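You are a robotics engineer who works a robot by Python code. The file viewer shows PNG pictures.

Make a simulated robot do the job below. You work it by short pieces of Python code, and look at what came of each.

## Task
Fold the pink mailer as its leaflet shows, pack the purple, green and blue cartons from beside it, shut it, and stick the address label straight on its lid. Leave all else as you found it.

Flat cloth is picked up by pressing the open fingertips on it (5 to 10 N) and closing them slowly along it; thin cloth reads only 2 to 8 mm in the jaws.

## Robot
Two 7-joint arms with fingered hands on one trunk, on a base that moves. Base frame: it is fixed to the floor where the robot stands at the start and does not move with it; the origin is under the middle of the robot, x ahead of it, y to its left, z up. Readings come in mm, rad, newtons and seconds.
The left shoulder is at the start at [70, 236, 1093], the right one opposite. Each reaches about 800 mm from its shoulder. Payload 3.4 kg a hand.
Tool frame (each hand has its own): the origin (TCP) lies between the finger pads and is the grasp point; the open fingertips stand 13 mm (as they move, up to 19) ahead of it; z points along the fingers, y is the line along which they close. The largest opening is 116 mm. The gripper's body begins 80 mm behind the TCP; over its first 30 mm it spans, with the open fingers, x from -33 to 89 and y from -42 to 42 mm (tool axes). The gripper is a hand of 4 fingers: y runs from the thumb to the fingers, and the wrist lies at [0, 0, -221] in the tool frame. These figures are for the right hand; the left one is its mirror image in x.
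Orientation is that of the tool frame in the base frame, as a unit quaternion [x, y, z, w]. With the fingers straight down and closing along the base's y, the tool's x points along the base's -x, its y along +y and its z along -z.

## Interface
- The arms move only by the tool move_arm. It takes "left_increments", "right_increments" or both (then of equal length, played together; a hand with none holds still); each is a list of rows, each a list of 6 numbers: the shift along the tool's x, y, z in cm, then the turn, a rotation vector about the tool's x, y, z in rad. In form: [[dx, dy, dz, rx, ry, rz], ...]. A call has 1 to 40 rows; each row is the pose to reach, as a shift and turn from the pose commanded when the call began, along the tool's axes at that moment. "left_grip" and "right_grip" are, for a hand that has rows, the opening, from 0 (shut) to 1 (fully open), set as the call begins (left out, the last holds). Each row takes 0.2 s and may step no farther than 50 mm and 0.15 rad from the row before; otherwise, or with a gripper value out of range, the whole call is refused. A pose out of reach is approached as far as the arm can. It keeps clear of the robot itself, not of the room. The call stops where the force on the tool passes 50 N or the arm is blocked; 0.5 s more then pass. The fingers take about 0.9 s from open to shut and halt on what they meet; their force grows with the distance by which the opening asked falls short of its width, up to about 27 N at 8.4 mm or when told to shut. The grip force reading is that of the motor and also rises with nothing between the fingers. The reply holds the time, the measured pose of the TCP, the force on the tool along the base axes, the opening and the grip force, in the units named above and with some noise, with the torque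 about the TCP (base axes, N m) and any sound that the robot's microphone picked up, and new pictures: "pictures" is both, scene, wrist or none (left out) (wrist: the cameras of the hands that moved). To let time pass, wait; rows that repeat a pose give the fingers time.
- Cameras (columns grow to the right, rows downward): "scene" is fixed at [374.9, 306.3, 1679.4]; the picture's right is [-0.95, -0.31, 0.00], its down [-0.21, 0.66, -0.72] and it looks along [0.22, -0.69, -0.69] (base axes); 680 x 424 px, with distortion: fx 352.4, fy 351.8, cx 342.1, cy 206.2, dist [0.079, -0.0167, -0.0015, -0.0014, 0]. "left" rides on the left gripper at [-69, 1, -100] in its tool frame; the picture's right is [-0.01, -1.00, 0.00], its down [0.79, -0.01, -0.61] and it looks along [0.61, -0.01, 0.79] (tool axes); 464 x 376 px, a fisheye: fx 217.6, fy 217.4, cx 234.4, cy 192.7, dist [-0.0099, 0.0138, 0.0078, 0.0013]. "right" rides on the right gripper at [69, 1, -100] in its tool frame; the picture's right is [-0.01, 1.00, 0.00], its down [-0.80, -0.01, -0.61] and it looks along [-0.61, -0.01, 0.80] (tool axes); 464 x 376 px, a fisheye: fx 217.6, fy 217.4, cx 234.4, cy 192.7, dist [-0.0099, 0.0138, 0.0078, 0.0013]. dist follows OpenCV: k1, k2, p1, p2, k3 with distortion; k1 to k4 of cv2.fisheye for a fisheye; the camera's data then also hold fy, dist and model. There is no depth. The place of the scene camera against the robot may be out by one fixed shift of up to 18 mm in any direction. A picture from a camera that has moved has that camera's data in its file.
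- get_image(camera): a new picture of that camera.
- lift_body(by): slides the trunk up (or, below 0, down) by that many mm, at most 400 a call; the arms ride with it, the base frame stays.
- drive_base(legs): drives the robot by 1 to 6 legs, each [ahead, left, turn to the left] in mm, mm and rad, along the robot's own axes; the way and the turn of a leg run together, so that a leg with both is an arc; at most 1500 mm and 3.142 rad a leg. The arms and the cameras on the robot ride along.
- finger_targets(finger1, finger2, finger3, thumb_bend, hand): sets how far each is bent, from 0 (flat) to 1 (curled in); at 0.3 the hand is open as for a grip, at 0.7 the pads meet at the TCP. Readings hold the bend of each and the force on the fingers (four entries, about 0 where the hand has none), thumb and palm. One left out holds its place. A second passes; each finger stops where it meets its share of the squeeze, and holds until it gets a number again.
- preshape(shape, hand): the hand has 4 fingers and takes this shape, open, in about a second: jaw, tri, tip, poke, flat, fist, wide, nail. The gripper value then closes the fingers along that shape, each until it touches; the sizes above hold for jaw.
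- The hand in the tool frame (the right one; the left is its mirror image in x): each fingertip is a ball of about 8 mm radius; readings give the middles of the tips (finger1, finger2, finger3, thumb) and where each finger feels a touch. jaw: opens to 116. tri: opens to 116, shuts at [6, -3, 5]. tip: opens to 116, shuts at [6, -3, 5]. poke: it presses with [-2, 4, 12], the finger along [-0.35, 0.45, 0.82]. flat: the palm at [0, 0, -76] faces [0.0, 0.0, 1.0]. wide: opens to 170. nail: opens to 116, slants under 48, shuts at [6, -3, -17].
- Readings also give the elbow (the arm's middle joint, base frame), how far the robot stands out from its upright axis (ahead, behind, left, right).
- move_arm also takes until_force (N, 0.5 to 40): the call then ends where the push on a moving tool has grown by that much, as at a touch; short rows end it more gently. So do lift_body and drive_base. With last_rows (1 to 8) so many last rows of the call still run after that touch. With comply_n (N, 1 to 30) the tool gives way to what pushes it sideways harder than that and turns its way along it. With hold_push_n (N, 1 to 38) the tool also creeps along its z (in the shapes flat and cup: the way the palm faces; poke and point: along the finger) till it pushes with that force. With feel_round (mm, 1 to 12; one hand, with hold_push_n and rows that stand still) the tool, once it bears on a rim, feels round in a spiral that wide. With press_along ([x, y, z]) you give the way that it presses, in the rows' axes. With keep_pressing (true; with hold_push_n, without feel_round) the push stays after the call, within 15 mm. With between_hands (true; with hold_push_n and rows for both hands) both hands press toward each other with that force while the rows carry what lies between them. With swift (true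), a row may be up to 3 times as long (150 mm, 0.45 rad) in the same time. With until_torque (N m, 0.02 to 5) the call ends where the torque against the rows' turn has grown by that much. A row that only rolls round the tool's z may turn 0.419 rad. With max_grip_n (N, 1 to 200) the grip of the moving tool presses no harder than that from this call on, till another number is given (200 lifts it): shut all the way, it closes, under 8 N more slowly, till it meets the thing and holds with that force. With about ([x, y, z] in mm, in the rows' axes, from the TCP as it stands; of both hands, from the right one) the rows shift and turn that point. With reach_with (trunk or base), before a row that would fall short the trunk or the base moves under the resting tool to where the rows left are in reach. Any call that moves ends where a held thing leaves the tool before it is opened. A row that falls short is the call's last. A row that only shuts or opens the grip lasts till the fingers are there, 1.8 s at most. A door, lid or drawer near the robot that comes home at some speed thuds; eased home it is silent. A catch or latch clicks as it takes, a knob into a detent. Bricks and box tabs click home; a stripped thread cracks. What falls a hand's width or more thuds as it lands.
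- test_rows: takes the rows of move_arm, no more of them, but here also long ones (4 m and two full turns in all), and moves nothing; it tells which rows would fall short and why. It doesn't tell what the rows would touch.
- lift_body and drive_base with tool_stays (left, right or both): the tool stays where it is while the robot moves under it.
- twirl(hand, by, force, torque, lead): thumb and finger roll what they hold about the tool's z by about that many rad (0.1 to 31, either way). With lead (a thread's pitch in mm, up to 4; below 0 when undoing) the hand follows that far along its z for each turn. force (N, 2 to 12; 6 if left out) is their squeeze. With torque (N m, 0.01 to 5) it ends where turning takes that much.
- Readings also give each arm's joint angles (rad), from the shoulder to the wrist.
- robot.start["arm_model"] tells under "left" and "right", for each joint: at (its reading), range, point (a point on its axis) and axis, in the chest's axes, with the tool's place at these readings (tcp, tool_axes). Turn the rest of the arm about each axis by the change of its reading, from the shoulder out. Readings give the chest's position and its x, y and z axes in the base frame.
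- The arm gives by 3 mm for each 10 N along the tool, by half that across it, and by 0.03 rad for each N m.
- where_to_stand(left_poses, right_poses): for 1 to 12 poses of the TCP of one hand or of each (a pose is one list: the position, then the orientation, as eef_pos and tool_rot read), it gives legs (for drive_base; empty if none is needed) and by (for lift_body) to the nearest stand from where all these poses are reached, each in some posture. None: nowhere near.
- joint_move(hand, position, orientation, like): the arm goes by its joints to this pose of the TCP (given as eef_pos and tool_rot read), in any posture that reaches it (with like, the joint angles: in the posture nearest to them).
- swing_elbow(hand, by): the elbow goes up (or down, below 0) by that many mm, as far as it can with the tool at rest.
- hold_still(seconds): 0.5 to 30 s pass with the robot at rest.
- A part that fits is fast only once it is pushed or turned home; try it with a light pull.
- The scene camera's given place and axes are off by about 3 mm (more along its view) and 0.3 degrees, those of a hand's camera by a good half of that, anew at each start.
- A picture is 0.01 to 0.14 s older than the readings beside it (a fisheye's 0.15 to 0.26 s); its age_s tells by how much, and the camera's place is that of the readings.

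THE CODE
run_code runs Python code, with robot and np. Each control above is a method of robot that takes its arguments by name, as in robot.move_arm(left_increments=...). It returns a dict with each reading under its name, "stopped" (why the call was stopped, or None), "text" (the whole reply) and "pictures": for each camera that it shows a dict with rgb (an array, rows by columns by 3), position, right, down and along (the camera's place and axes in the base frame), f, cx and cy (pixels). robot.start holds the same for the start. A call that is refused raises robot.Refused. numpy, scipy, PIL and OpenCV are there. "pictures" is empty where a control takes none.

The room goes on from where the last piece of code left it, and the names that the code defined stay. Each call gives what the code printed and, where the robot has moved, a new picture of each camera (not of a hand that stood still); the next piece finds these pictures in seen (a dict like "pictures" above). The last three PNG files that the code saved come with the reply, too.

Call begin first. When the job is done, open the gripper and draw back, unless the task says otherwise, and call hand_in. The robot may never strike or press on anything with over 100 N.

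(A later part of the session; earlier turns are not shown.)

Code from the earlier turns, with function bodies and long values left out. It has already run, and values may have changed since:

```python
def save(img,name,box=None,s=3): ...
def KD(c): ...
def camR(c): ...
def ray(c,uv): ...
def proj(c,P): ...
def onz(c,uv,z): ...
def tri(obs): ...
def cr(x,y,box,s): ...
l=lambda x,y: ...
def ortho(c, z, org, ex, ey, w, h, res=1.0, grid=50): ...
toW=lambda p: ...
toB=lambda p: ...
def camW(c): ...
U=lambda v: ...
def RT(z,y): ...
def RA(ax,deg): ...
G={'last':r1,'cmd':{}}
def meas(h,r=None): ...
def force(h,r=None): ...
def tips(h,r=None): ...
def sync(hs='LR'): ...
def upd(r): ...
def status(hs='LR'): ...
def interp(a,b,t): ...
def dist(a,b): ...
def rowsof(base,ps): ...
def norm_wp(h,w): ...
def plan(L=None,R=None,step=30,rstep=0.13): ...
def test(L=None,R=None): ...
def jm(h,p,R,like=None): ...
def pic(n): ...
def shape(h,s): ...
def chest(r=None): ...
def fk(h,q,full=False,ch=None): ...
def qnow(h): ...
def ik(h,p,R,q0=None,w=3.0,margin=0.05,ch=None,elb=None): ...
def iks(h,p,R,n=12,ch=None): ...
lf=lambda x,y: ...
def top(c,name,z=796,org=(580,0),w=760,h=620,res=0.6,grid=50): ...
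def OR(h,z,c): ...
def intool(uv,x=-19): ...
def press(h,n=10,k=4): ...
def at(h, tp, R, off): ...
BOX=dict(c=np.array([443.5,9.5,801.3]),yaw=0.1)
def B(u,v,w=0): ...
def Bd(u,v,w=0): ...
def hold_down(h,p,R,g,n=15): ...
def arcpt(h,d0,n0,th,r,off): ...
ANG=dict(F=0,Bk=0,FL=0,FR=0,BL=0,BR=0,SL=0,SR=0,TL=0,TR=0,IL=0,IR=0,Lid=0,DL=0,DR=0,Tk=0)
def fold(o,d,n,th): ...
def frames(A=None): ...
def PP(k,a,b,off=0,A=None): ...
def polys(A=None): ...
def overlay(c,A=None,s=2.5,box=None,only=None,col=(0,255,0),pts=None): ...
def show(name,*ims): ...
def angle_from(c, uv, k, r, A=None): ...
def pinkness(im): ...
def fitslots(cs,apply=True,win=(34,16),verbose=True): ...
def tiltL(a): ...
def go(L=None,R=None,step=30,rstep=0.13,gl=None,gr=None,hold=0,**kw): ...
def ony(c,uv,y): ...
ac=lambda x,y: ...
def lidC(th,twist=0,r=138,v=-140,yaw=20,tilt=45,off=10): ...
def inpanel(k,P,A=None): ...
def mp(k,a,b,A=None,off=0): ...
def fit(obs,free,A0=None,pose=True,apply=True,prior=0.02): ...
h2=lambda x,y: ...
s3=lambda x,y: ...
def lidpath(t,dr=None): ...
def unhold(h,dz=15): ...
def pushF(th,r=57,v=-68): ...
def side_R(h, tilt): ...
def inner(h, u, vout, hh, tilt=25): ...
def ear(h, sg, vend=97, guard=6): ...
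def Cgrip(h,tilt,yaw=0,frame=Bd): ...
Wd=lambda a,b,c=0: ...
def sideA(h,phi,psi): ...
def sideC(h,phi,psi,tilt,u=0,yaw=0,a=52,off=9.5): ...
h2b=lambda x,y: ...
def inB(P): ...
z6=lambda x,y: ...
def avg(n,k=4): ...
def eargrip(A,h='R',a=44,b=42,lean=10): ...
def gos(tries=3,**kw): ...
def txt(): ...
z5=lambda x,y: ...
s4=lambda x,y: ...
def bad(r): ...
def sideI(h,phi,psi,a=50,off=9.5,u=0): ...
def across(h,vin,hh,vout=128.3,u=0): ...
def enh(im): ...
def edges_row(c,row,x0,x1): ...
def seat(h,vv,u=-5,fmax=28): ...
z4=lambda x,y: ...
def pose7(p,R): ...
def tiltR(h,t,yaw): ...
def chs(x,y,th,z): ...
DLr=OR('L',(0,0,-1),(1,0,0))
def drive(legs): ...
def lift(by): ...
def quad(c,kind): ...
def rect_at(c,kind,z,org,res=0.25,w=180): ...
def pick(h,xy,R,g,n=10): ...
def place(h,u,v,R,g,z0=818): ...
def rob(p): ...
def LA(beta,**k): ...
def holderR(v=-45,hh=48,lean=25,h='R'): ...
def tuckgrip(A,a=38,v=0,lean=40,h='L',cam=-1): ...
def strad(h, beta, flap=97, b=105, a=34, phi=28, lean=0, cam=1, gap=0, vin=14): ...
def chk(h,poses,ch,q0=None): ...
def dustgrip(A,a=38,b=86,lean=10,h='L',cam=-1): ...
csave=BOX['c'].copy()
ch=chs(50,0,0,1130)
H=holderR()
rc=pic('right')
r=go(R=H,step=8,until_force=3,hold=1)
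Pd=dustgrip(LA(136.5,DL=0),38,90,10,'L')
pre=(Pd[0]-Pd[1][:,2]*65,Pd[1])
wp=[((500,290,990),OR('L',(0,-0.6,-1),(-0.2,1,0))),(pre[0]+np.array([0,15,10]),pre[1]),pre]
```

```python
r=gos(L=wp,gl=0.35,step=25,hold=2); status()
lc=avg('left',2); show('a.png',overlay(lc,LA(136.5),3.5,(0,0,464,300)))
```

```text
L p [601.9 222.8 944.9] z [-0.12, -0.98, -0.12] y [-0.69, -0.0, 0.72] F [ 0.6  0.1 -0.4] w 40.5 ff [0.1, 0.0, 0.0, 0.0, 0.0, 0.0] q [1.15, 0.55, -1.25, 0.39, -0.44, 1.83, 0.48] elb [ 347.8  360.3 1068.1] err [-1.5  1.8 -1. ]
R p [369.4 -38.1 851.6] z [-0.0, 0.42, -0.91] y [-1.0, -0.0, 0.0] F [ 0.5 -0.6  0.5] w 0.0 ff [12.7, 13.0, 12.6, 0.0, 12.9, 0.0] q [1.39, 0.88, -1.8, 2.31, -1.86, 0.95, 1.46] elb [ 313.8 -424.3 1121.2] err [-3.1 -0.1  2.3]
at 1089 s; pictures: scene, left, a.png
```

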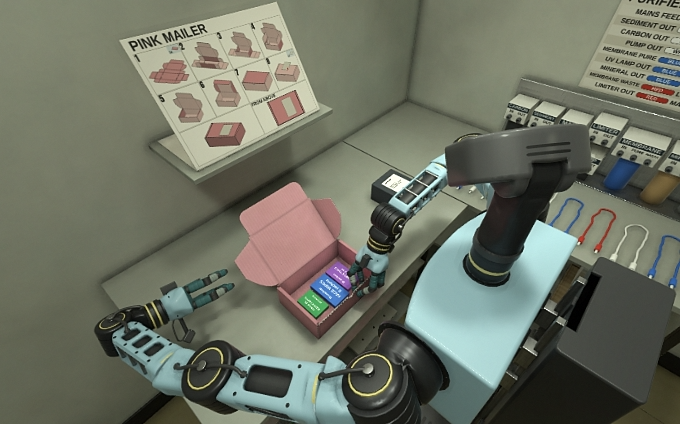

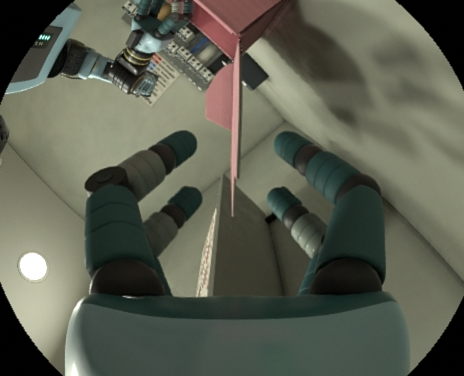

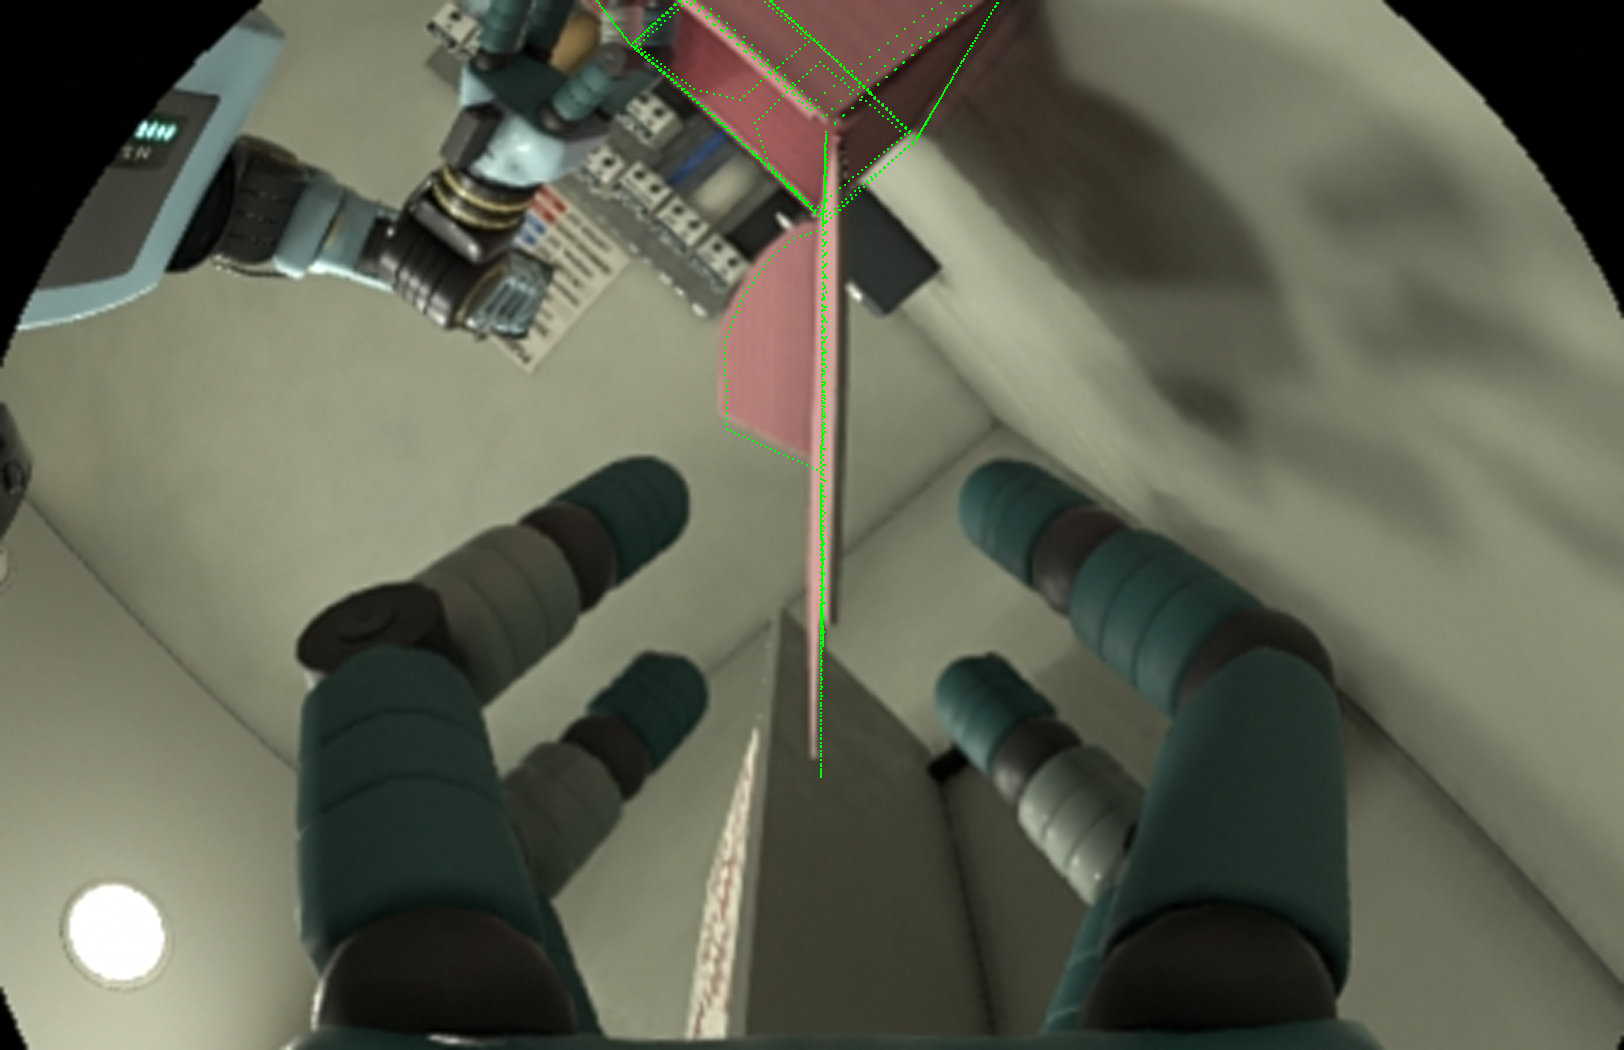

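```python
r=go(L=Pd,step=8,until_force=3,hold=1); status('L')
if not r['stopped']:
    gos(L=Pd,gl=0,hold=6,max_grip_n=20); status('L')
    for f_ in (20,40,60,80,100):
        wp=[dustgrip(LA(136.5,DL=x),38,90,10,'L') for x in (f_-10,f_)]
        r=go(L=wp,step=10,rstep=0.09,hold=1,until_force=8)
        print(f_,force('L'),force('R'),G['last']['left_torque'],G['last']['left_finger forces'],np.round(qnow('L'),2),meas('L')[0]-wp[1][0])
        if bad(r): break
sc=pic('scene'); show('a.png',overlay(sc,LA(136.5,DL=f_),5,(215,165,395,345)))
```

```text
L p [595.3 156.  938.7] z [-0.12, -0.98, -0.12] y [-0.69, -0.0, 0.72] F [-0.4  0.1 -0.3] w 40.5 ff [0.0, 0.1, 0.0, 0.1, 0.0, 0.1] q [1.06, 0.65, -1.23, 0.81, -0.42, 1.54, 0.56] elb [ 326.8  389.4 1054.6] err [ 0.1 -0.9  0.6]
L p [595.2 155.7 938.6] z [-0.12, -0.98, -0.12] y [-0.69, -0.0, 0.72] F [-0.7 -0.4  0.3] w 1.9 ff [17.8, 17.4, 17.0, 0.1, 18.4, 0.0] q [1.06, 0.65, -1.23, 0.81, -0.42, 1.54, 0.56] elb [ 326.8  386.4 1053.8] err [ 0.  -1.3  0.5]
20 [ 1.2 -0.1 -1. ] [-2.  -0.7  0.9] [-0.12, -0.06, -0.05] [17.2, 18.3, 17.0, 0.0, 19.6, 0.1] [ 1.1  1.  -1.3  1.4 -0.6  1.   0.8] [-0.8  0.1  1.1]
40 [0.8 0.7 0.1] [-0.9 -1.3 -0.4] [-0.14, -0.11, 0.0] [16.7, 18.8, 17.4, 0.0, 19.5, 0.0] [ 1.3  1.2 -1.5  1.8 -1.   0.7  1.4] [-2.2  0.2 -0.1]
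60 [-0.7  1.1 -0.1] [-0.5 -0.7 -0.4] [-0.04, -0.03, -0.1] [17.2, 18.7, 17.0, 0.0, 19.8, 0.1] [ 1.6  1.1 -1.7  2.1 -1.7  0.7  2.3] [-1.2 -0.4  0.4]
80 [-0.6  1.1 -1.5] [-0.   0.1 -0.4] [-0.05, 0.03, -0.13] [19.3, 18.8, 17.8, 0.0, 20.2, 0.1] [ 1.6  0.9 -1.7  2.1 -2.1  1.1  2.9] [-1.4 -0.1  0.9]
100 [-0.9  0.3 -1. ] [ 1.   0.4 -0.4] [-0.02, 0.03, -0.11] [18.5, 18.6, 18.0, 0.0, 18.4, 0.1] [ 1.5  0.6 -1.5  2.  -2.2  1.7  3. ] [-0.5 -0.8  1.4]
at 1104 s; pictures: scene, left, a.png
```

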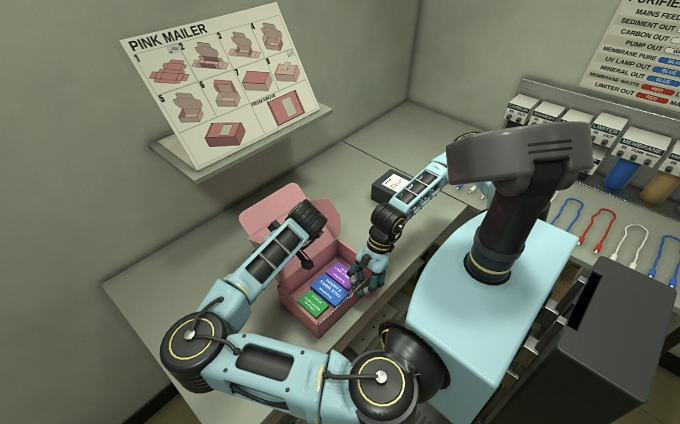

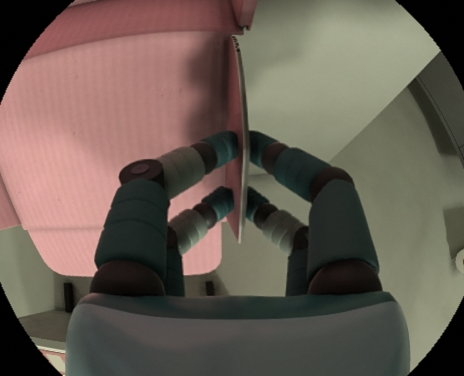

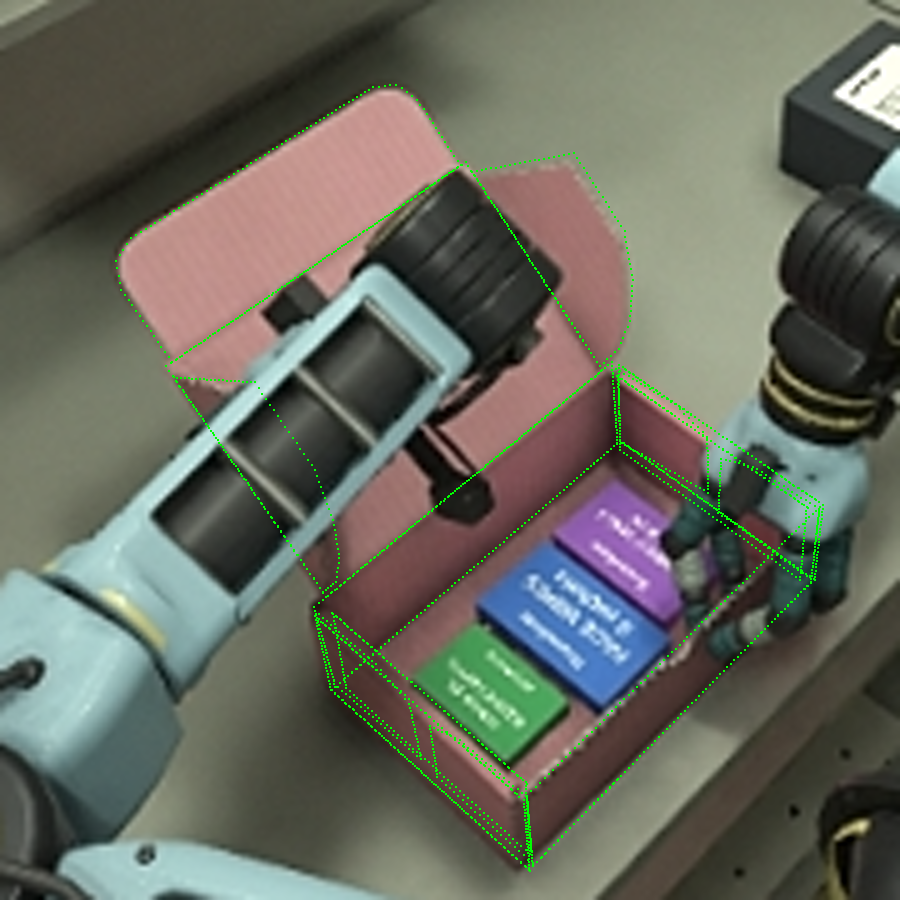

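```python
r=go(L=[dustgrip(LA(136.5,DL=x),38,90,10,'L') for x in (90,80,70,62)],step=12,rstep=0.1,hold=2); print(G['last']['left_torque'],force('L'))
r=go(L=[dustgrip(LA(136.5,DL=x),38,90,10,'L') for x in (52,44,36)],step=12,rstep=0.1,hold=2); print(G['last']['left_torque'],force('L'))
for fl in (36,62,75,85):
    out=[]
    for be in (80,75,70,65,60,55,50):
        P=polys(LA(be,DR=fl))['DR']; Q=np.vstack([np.linspace(P[i],P[(i+1)%len(P)],30) for i in range(len(P))]); Q=np.array([inB(q) for q in Q])
        m=(Q[:,1]<-109)&(Q[:,1]>-121.5)&(Q[:,0]<76)
        out.append((be,round(Q[m,2].min(),1) if m.any() else None))
    print(fl,out)
test(L=[dustgrip(LA(b_,DL=36),38,90,10,'L') for b_ in (120,100,80,62)])
```

```text
[0.03, -0.01, -0.02] [-0.4 -0.5 -1.3]
[0.01, 0.03, 0.0] [-1.4 -1.1 -1.2]
36 [(80, np.float64(78.3)), (75, np.float64(77.8)), (70, np.float64(77.3)), (65, np.float64(76.4)), (60, np.float64(75.4)), (55, np.float64(74.4)), (50, np.float64(73.3))]
62 [(80, np.float64(77.7)), (75, np.float64(77.0)), (70, np.float64(75.5)), (65, np.float64(74.0)), (60, np.float64(72.5)), (55, np.float64(71.0)), (50, np.float64(69.3))]
75 [(80, np.float64(77.6)), (75, np.float64(76.7)), (70, np.float64(75.0)), (65, np.float64(73.4)), (60, np.float64(71.8)), (55, np.float64(70.2)), (50, np.float64(67.2))]
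85 [(80, np.float64(77.9)), (75, np.float64(76.5)), (70, np.float64(74.8)), (65, np.float64(73.2)), (60, np.float64(71.5)), (55, np.float64(69.8)), (50, np.float64(66.5))]
every row is in reach
left fingertips at the last pose, as now bent (base frame): [[657.0, -106.0, 925.0], [641.0, -107.0, 960.0], [653.0, -103.0, 965.0], [668.0, -104.0, 931.0]]
at 1108 s; pictures: scene, left
```

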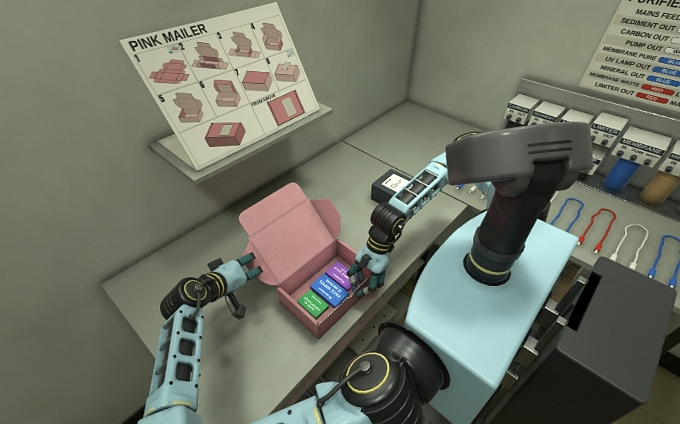

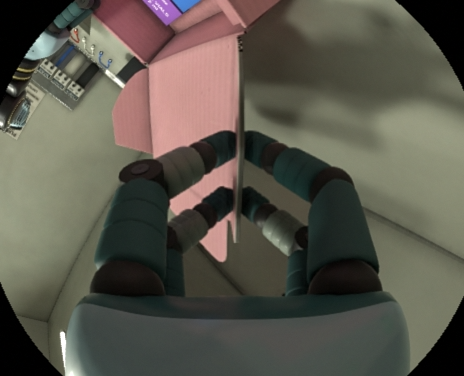

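```python
for b0,b1 in ((128,120),(110,100),(92,84),(79,74),(71,68)):
    wp=[dustgrip(LA(x,DL=38),38,90,10,'L') for x in (b0,b1)]
    r=go(L=wp,step=10,rstep=0.09,hold=1,until_force=6)
    print(b1,force('L'),force('R'),G['last']['left_torque'],np.round(qnow('L'),2),meas('L')[0]-wp[1][0],meas('R')[0])
    if bad(r): break
sc=pic('scene'); lc=pic('left'); A=LA(b1,DL=38)
show('a.png',overlay(sc,A,5,(215,165,395,345)),overlay(lc,A,2.2))
```

```text
120 [ 0.  -0.1 -0.9] [-0.4  1.4  0.2] [0.03, 0.11, 0.04] [ 0.9  1.3 -1.2  2.  -1.1  0.5  1.2] [-1.5 -1.2  0.2] [370.3 -37.8 849.9]
100 [-0.2 -0.3 -0.6] [-0.9  0.3  0.8] [0.0, 0.18, 0.02] [ 0.5  1.4 -0.9  2.2 -0.7  0.2  0.4] [-0.1 -0.7  0.6] [370.3 -37.8 849.9]
84 [0.1 0.4 0.9] [-1.2 -0.3  0.2] [-0.01, 0.14, 0.02] [-0.3  1.2 -0.2  2.2 -0.3  0.2 -0.4] [ 0.1 -0.2  0.1] [370.1 -38.  850.1]
74 [-0.1  0.2 -0.4] [-1.1 -0.4  0.6] [-0.04, 0.15, 0.0] [-0.5  1.  -0.1  2.2 -0.4  0.3 -0.6] [-0.   0.8 -0.7] [370.  -38.  850.2]
68 [0.5 3.2 1.5] [-2.1 -1.3  0.1] [-0.09, 0.23, 0.02] [-0.5  0.9 -0.1  2.2 -0.5  0.4 -0.7] [-0.3 -0.5  0.4] [369.1 -38.8 850.2]
at 1116 s; pictures: scene, left, a.png
```

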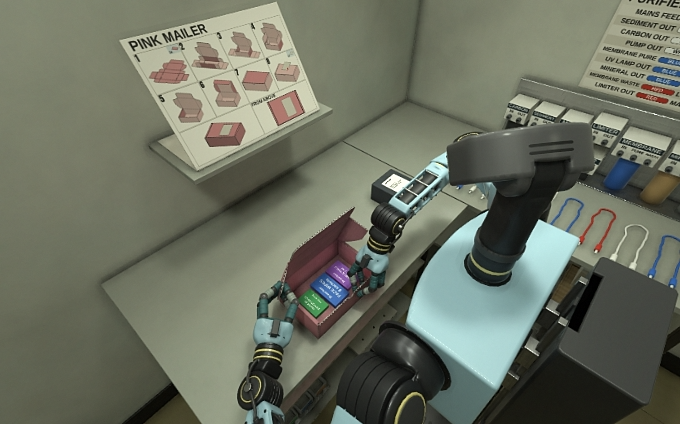

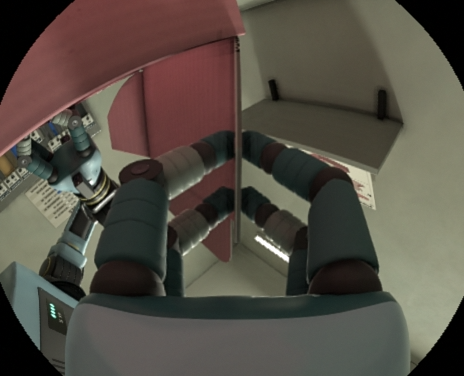

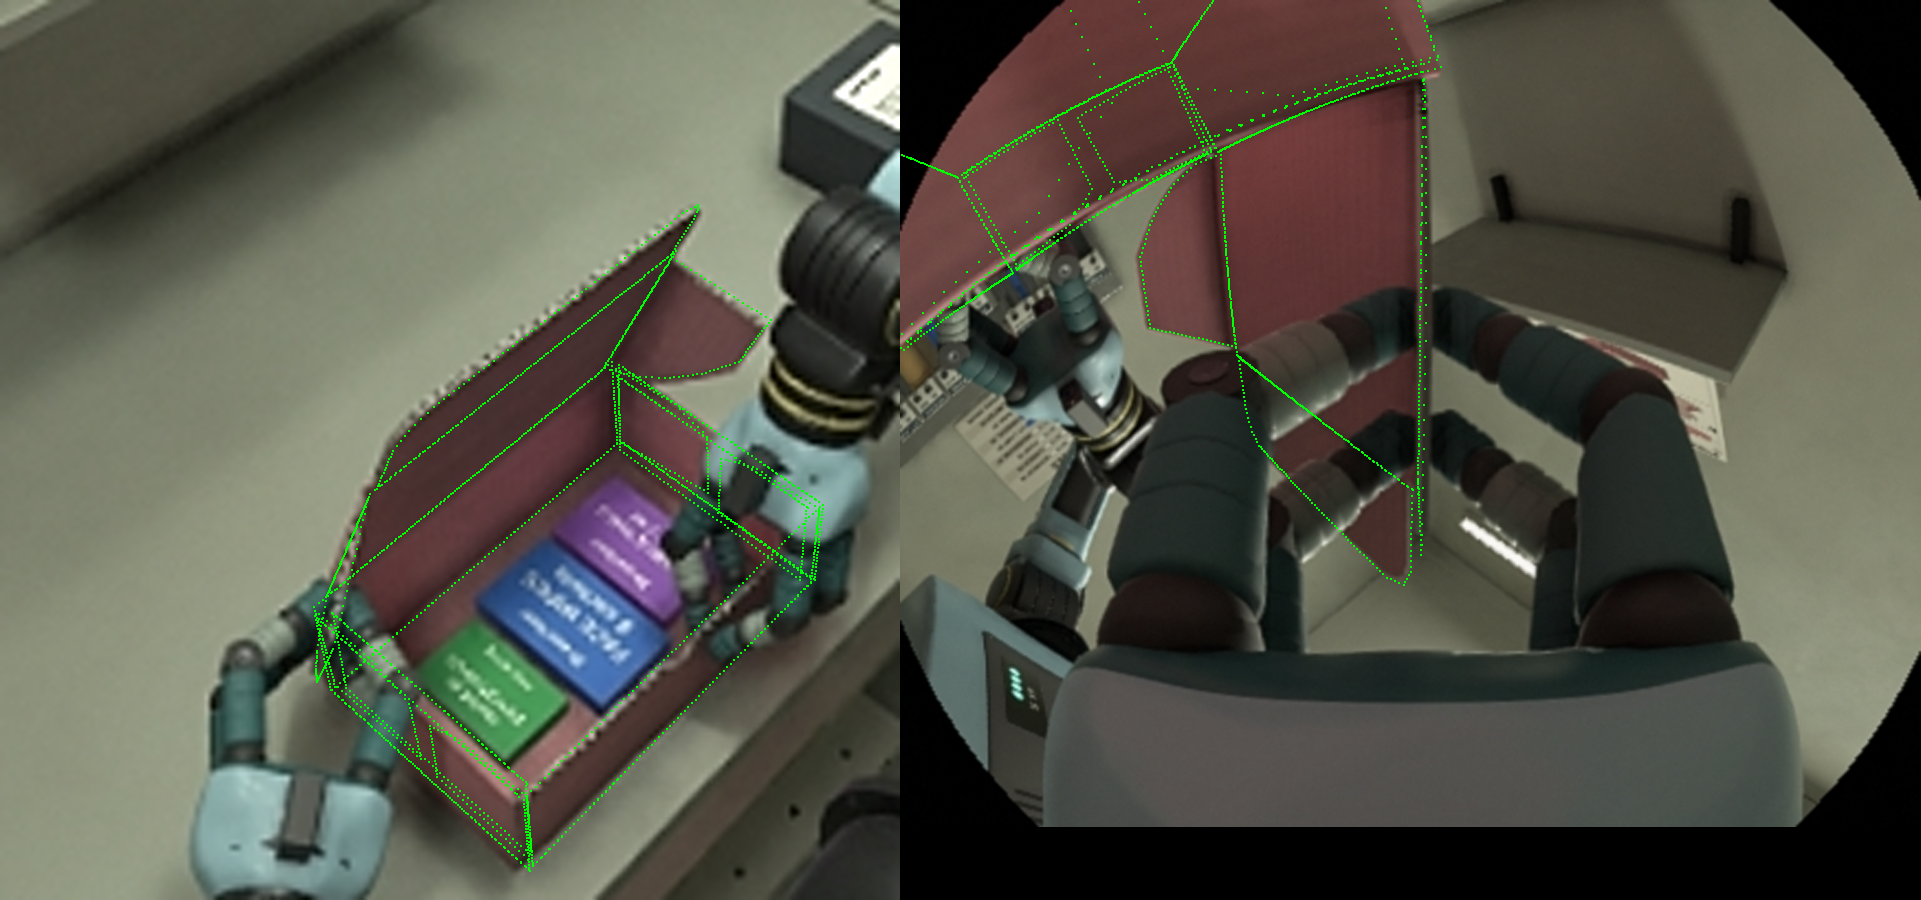

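```python
wp=[dustgrip(LA(b_,DL=f_),38,90,10,'L') for b_,f_ in ((76,38),(85,40),(94,44),(101,50))]
r=go(L=wp,step=10,rstep=0.09,hold=2); print(force('L'),G['last']['left_torque'],np.round(qnow('L'),2))
gos(L=G['cmd']['L'],gl=0.45,hold=4)
p,R=G['cmd']['L']
back=(p-R[:,2]*45+Bd(0,10,0),R)
gos(L=back,step=10)
V=((470,270,1030),OR('L',(0.25,-1,-0.75),(0,0.6,-1)))
test(L=[V])
gos(L=V,step=20,gl=0.9,hold=2); status()
sc=avg('scene',2); lc=avg('left',2); A=LA(103,DL=60)
show('a.png',overlay(sc,A,5,(215,165,395,345)),overlay(lc,A,2.2))
```

```text
[-0.3 -0.9 -1.7] [0.06, 0.03, -0.05] [ 0.5  1.4 -0.9  2.4  0.1 -0.2 -0.4]
every row is in reach
left fingertips at the last pose, as now bent (base frame): [[678.0, 22.0, 1009.0], [670.0, 1.0, 1040.0], [735.0, -15.0, 1047.0], [744.0, 5.0, 1017.0]]
L p [ 468.2  268.9 1029.7] z [0.2, -0.79, -0.59] y [-0.98, -0.17, -0.1] F [-0.6  0.3  0.4] w 104.8 ff [0.1, 0.1, 0.0, 0.0, 0.1, 0.1] q [1.34, 1.65, -1.33, 1.98, -0.7, 1.11, 0.24] elb [ 128.8  515.2 1163.1] err [-1.8 -1.1 -0.3]
R p [370.9 -39.9 850.2] z [-0.0, 0.42, -0.91] y [-1.0, -0.0, 0.0] F [1.9 0.5 0.3] w 0.0 ff [12.3, 13.9, 13.4, 0.0, 12.9, 0.1] q [1.42, 0.88, -1.81, 2.31, -1.84, 0.94, 1.46] elb [ 316.3 -423.6 1119. ] err [-1.6 -1.9  0.9]
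at 1124 s; pictures: scene, left, a.png
```

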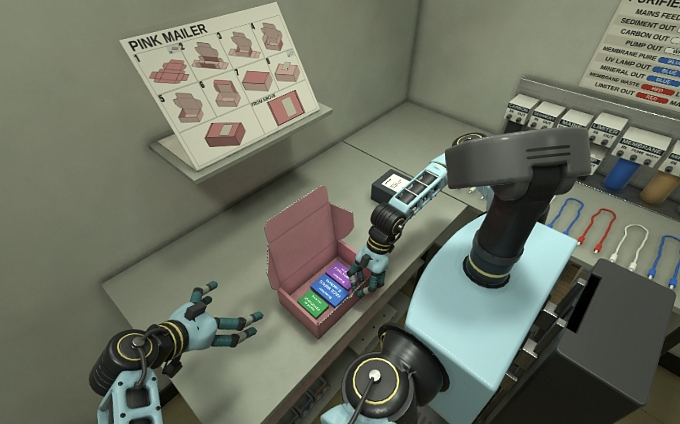

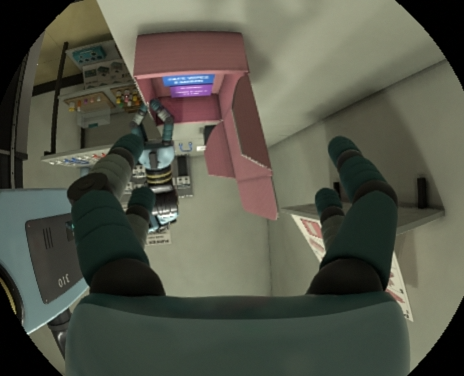

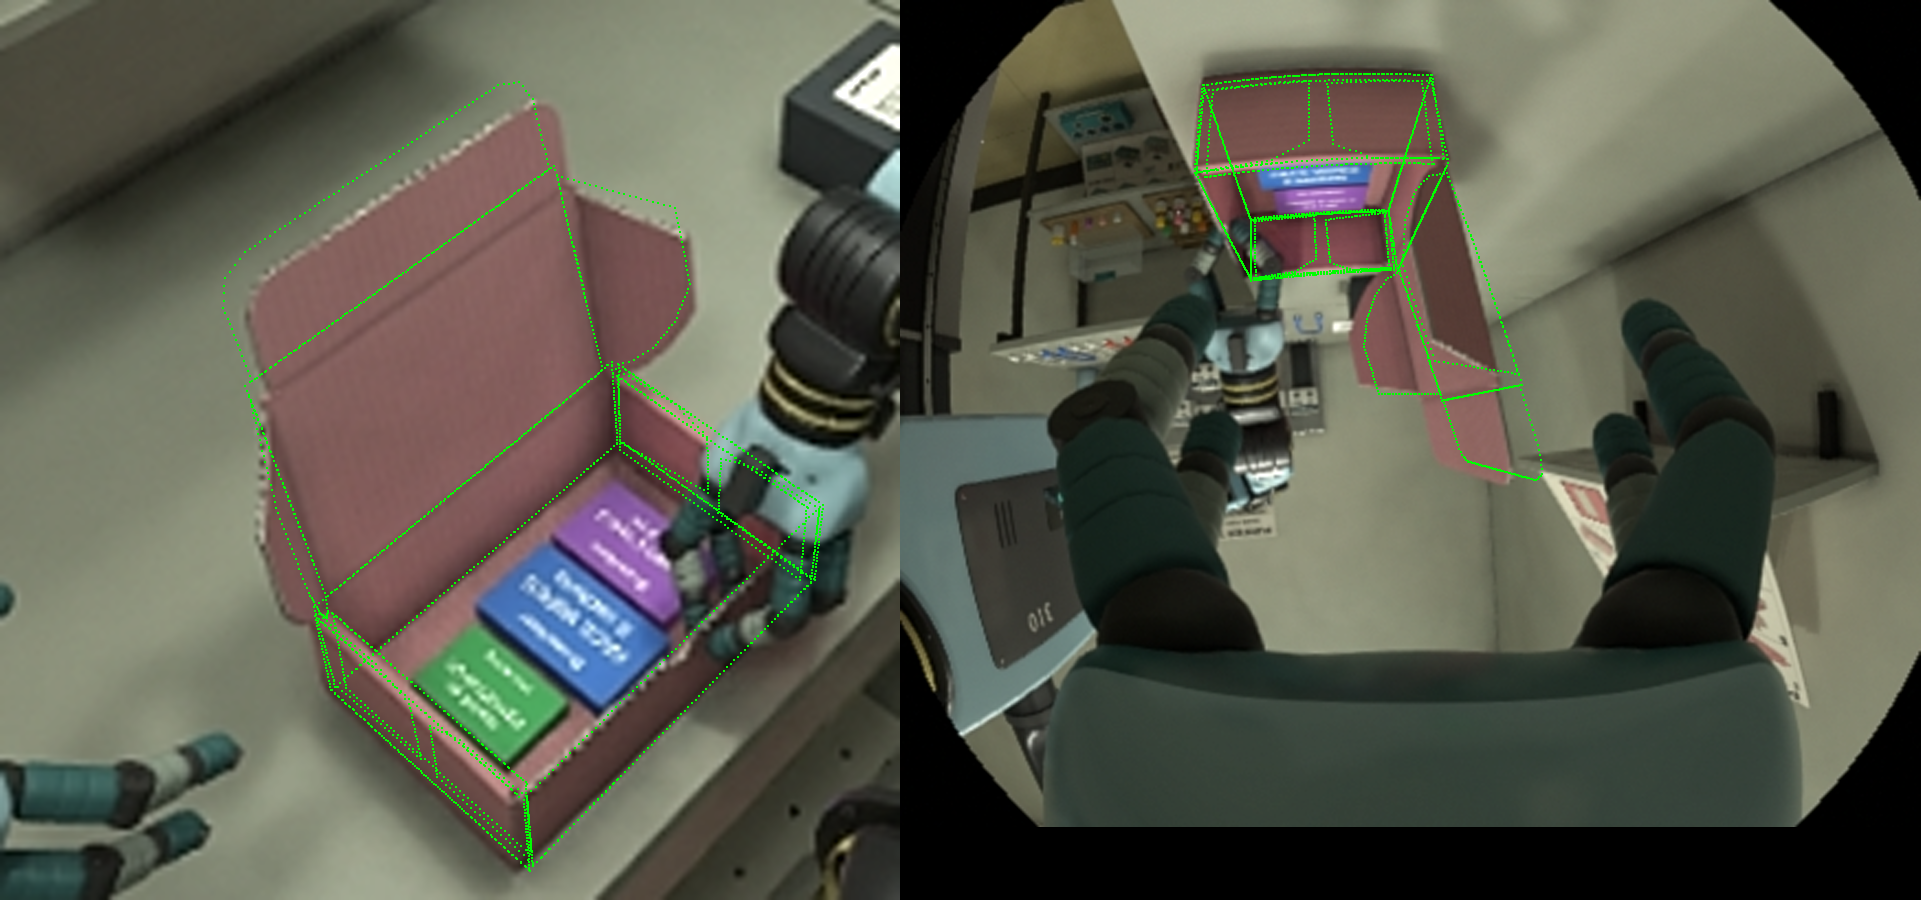

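```python
s5=lambda x,y:cr(x,y,(215,165),5); l2_=lambda x,y:cr(x-900,y,(0,0),2.2)
obs=[(sc,s5(690,238),('DR',65.5,122)),(sc,s5(575,192),('DR',0,143)),(lc,l2_(1424,340),('DL',65.5,122)),(lc,l2_(1497,376),('DL',0,143)),(lc,l2_(1358,383),('DR',65.5,122)),(sc,s5(268,400),('DL',0,143))]
A=fit(obs,['Lid','DL','DR'],A0=LA(96,DL=55),pose=False)
beta=180-ANG['Bk']-ANG['Lid']; print(beta)
show('a.png',overlay(sc,None,5,(215,165,395,345)),overlay(lc,None,2.2))
seq=[(beta,0),(100,25),(104,50),(108,75),(112,100)]
T0=tuckgrip(LA(beta,Tk=0),38,0,40,'L',1); pre=(T0[0]-T0[1][:,2]*60,T0[1])
test(L=[((480,200,1120),OR('L',(0.1,-0.8,-0.8),(0,1,-0.5))),pre,T0]+[tuckgrip(LA(b_,Tk=f_),38,0,40,'L',1) for b_,f_ in seq])
for b_,f_ in seq:
    p,R=tuckgrip(LA(b_,Tk=f_),38,0,40,'L',1); camp=p+R@np.array([-69,0,-100.]); print(b_,f_,inB(p),'cam',inB(camp),'flap corner',inB(PP('DL',65.5,122,0,LA(b_))),inB(PP('DL',0,143,0,LA(b_))))
```

```text
{'Lid': -2.8, 'DL': 45.6, 'DR': 73.6} [448.    7.  801.3] 0 res [1.5 2.4 3.5 4.1 8.1 3.3]
95.77569176483689
every row is in reach
left fingertips at the last pose, as now bent (base frame): [[677.0, -253.0, 961.0], [643.0, -269.0, 966.0], [666.0, -280.0, 1084.0], [699.0, -263.0, 1080.0]]
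95.77569176483689 0 [100.6   2.6 264.5] cam [103.9 119.7 296.6] flap corner [ 47.2 153.9 200.5] [ 95.8 108.  216.7]
100 25 [ 96.8   2.6 261.8] cam [ 88.5 119.7 292.9] flap corner [ 56.5 153.9 202.7] [106.2 108.  215.2]
104 50 [ 93.6   2.6 253.2] cam [ 74.6 119.7 279.3] flap corner [ 65.5 153.9 204.1] [116.  108.  213.2]
108 75 [ 93.3   2.6 239.4] cam [ 66.3 119.7 257. ] flap corner [ 74.6 153.9 204.9] [125.6 108.  210.4]
112 100 [ 97.4   2.6 222. ] cam [ 65.9 119.7 228.7] flap corner [ 83.7 153.9 205. ] [135. 108. 207.]
at 1124 s; pictures: scene, a.png
```

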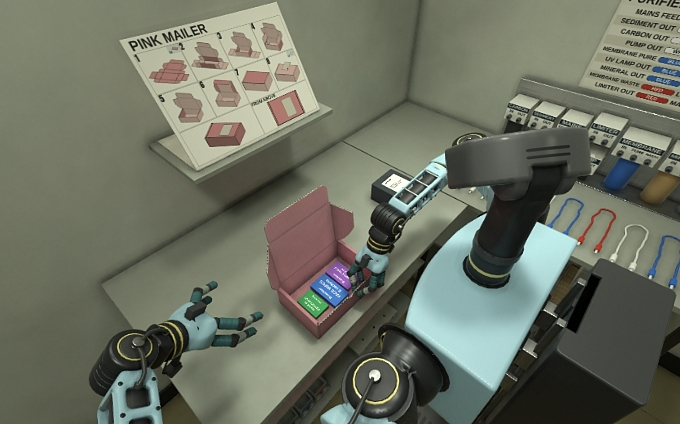

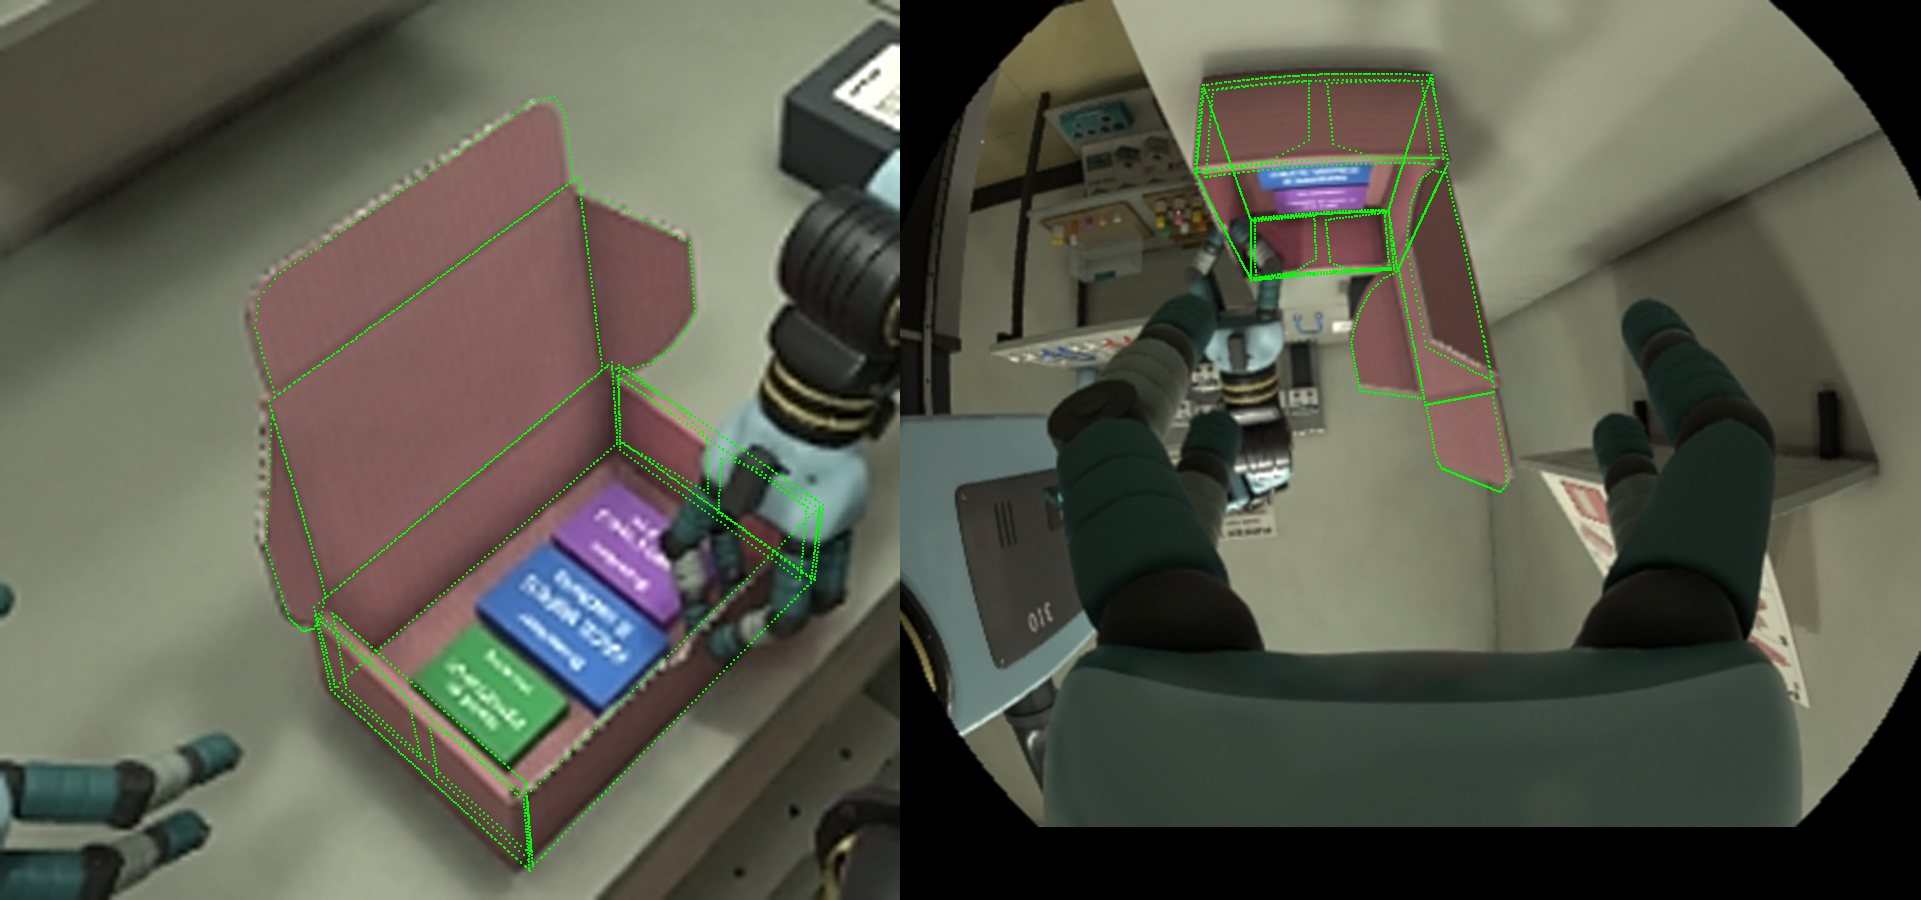

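```python
ANG['DR']=66; ANG['DL']=48
tv=-12
T0=tuckgrip(LA(beta,Tk=0),38,tv,40,'L',1); pre=(T0[0]-T0[1][:,2]*70,T0[1])
r=gos(L=[((480,210,1120),OR('L',(0.1,-0.8,-0.8),(0,1,-0.5))),(pre[0]+np.array([0,15,15]),pre[1]),pre],gl=0.35,step=20,hold=2); status()
lc=avg('left',2); show('a.png',overlay(lc,None,3.5,(0,0,464,300)))
```

```text
L p [ 552.8   42.7 1118.8] z [-0.07, -0.64, -0.76] y [-0.99, -0.0, 0.1] F [ 0.7  0.3 -0.2] w 40.6 ff [0.0, 0.1, 0.0, 0.1, 0.1, 0.1] q [1.63, 0.62, -1.25, 1.46, -1.05, 1.43, 0.94] elb [ 356.3  377.9 1185.8] err [-1.2  0.1 -0.3]
R p [371.3 -37.5 850.9] z [-0.0, 0.42, -0.91] y [-1.0, -0.0, 0.0] F [-0.3 -1.  -0.6] w 0.0 ff [13.2, 13.4, 13.0, 0.0, 13.6, 0.0] q [1.4, 0.87, -1.82, 2.3, -1.86, 0.93, 1.46] elb [ 315.2 -422.7 1123.5] err [-1.2  0.5  1.6]
at 1129 s; pictures: scene, left, a.png
```

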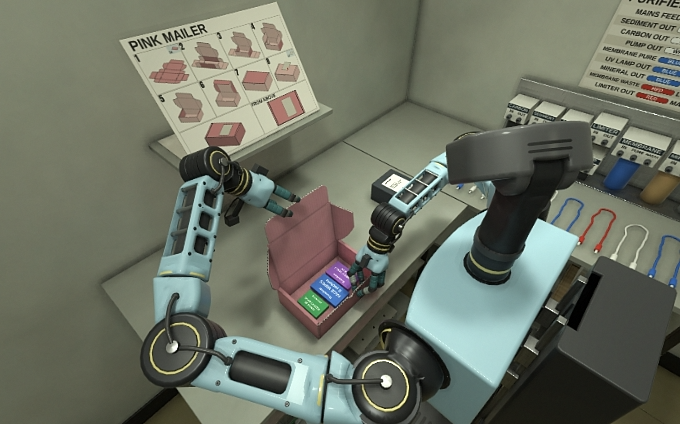

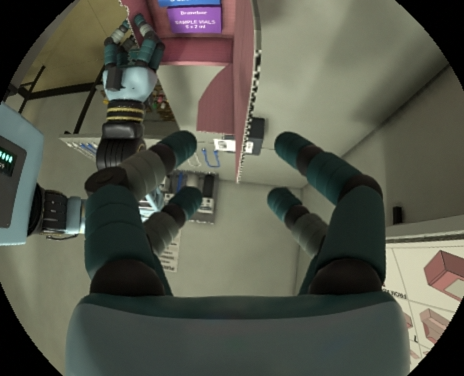

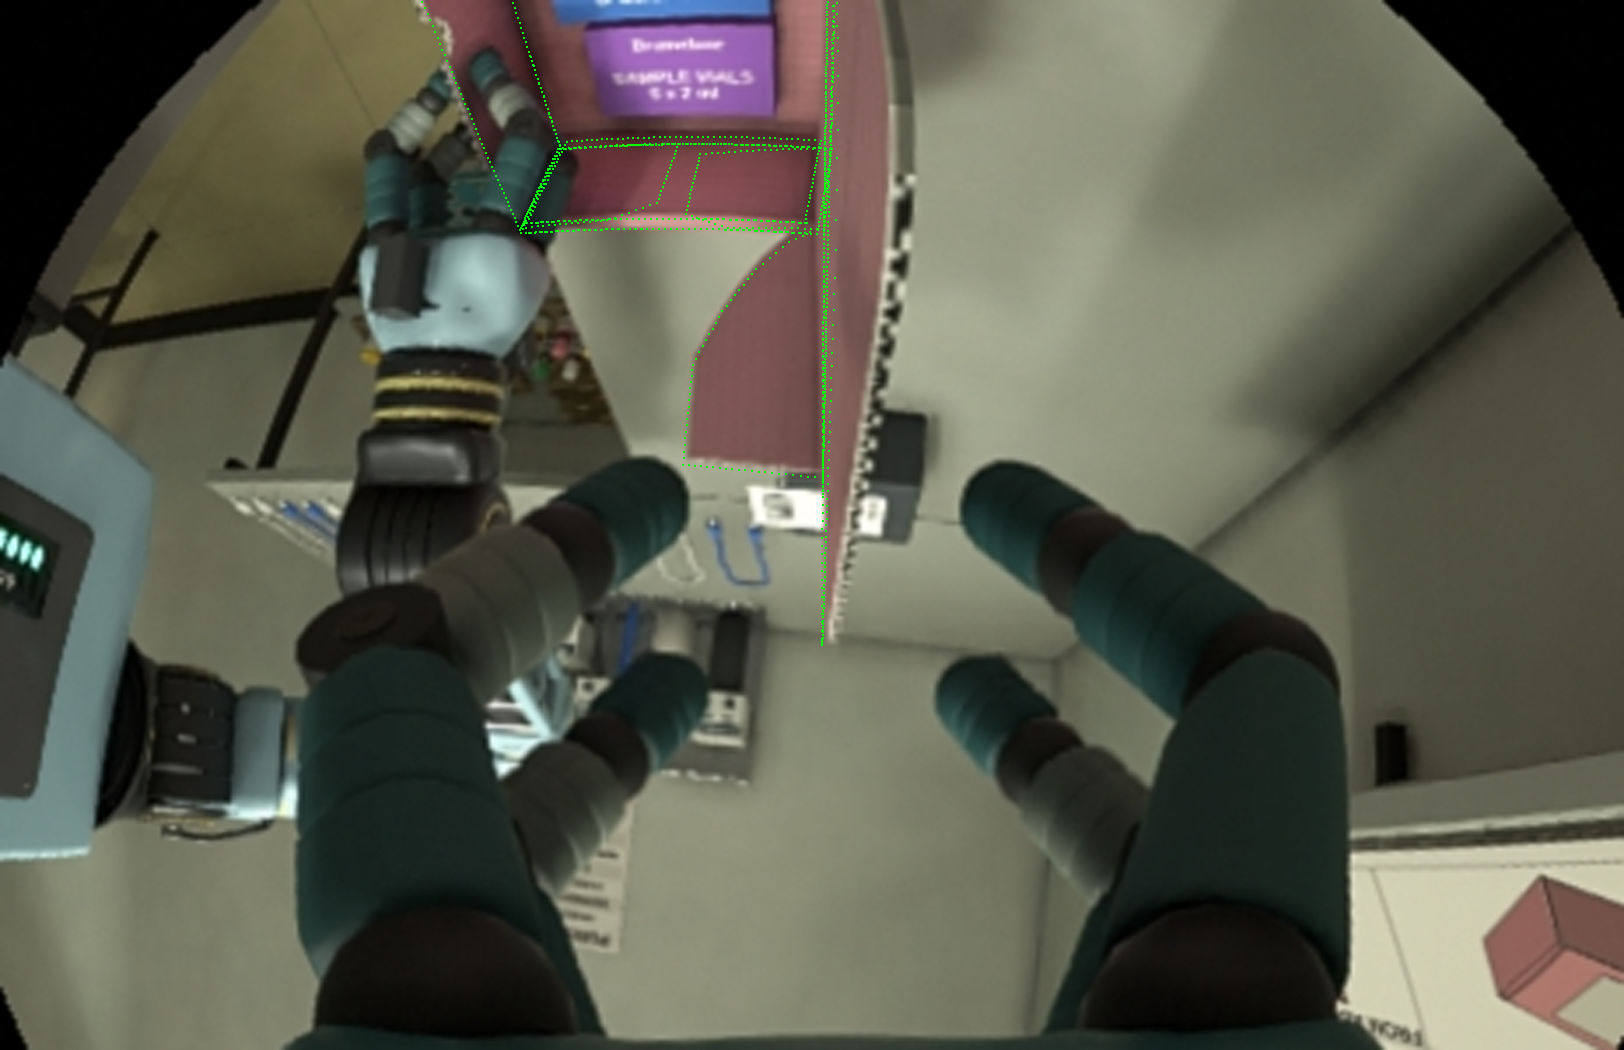

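```python
T0=tuckgrip(LA(beta,Tk=-4),38,tv,40,'L',1)
r=go(L=T0,step=8,until_force=3,hold=1); status('L')
if not r['stopped']:
    gos(L=T0,gl=0,hold=6,max_grip_n=27); status('L')
    for f0,f1 in ((8,20),(30,40),(50,60),(70,80),(90,99)):
        wp=[tuckgrip(LA(beta+0.13*x,Tk=x),38,tv,40,'L',1) for x in (f0,f1)]
        r=go(L=wp,step=10,rstep=0.09,hold=1,until_force=10)
        print(f1,force('L'),force('R'),G['last']['left_torque'],G['last']['left_finger forces'],np.round(qnow('L'),2),meas('L')[0]-wp[1][0])
        if bad(r): break
sc=pic('scene'); lc=pic('left'); A=LA(beta+0.13*f1,Tk=f1)
show('a.png',overlay(sc,A,5,(215,165,395,345)),overlay(lc,A,2.2))
```

```text
L p [ 552.3   -2.9 1065.3] z [-0.13, -0.64, -0.76] y [-0.99, 0.0, 0.17] F [-0.3  0.3  0. ] w 40.6 ff [0.0, 0.1, 0.1, 0.0, 0.1, 0.0] q [1.54, 0.52, -1.31, 1.42, -1.09, 1.34, 0.96] elb [ 371.7  350.2 1163.3] err [ 0.8 -0.5 -0.1]
L p [ 552.    -3.2 1065.3] z [-0.13, -0.64, -0.76] y [-0.99, 0.0, 0.17] F [-0.2  0.7  0. ] w 0.4 ff [25.9, 24.4, 23.8, 0.1, 26.3, 0.0] q [1.55, 0.52, -1.31, 1.42, -1.09, 1.34, 0.96] elb [ 371.7  350.2 1163.3] err [ 0.6 -0.8 -0.1]
20 [-1.5 -1.9  0.3] [ 1.8  0.9 -1.1] [0.07, 0.26, 0.17] [30.3, 22.4, 28.3, 0.0, 22.8, 0.1] [ 1.6  0.7 -1.3  1.8 -1.4  1.1  1. ] [ 0.2 -0.3  1. ]
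40 [-2.  -2.7  2.3] [1.3 2.4 1.3] [0.1, 0.29, 0.21] [31.7, 21.1, 28.7, 0.2, 23.6, 0.1] [ 1.5  0.8 -1.4  2.  -1.7  0.9  1.1] [-0.8 -1.2  1.6]
60 [-1.4 -2.3  5.3] [2.7 1.6 0.9] [-0.07, 0.19, 0.09] [29.5, 22.2, 28.3, 0.1, 25.6, 0.0] [ 1.4  0.9 -1.4  2.2 -2.2  0.8  1.3] [-1.6  0.9  1.6]
80 [-1.6 -2.1  3.2] [ 2.9  1.  -0.7] [-0.07, 0.17, -0.01] [28.9, 22.4, 27.7, 0.1, 26.3, 0.1] [ 1.2  0.9 -1.4  2.3 -2.8  0.8  1.4] [-1.3 -0.9  1.7]
99 [-1.6 -3.1  3. ] [2.  0.8 0.3] [-0.11, 0.14, -0.11] [27.5, 22.3, 27.7, 0.0, 25.0, 0.0] [ 0.1  0.4 -0.6  2.3 -2.9  0.7  0.2] [-1.4 -1.6  0.9]
at 1143 s; pictures: scene, left, a.png
```

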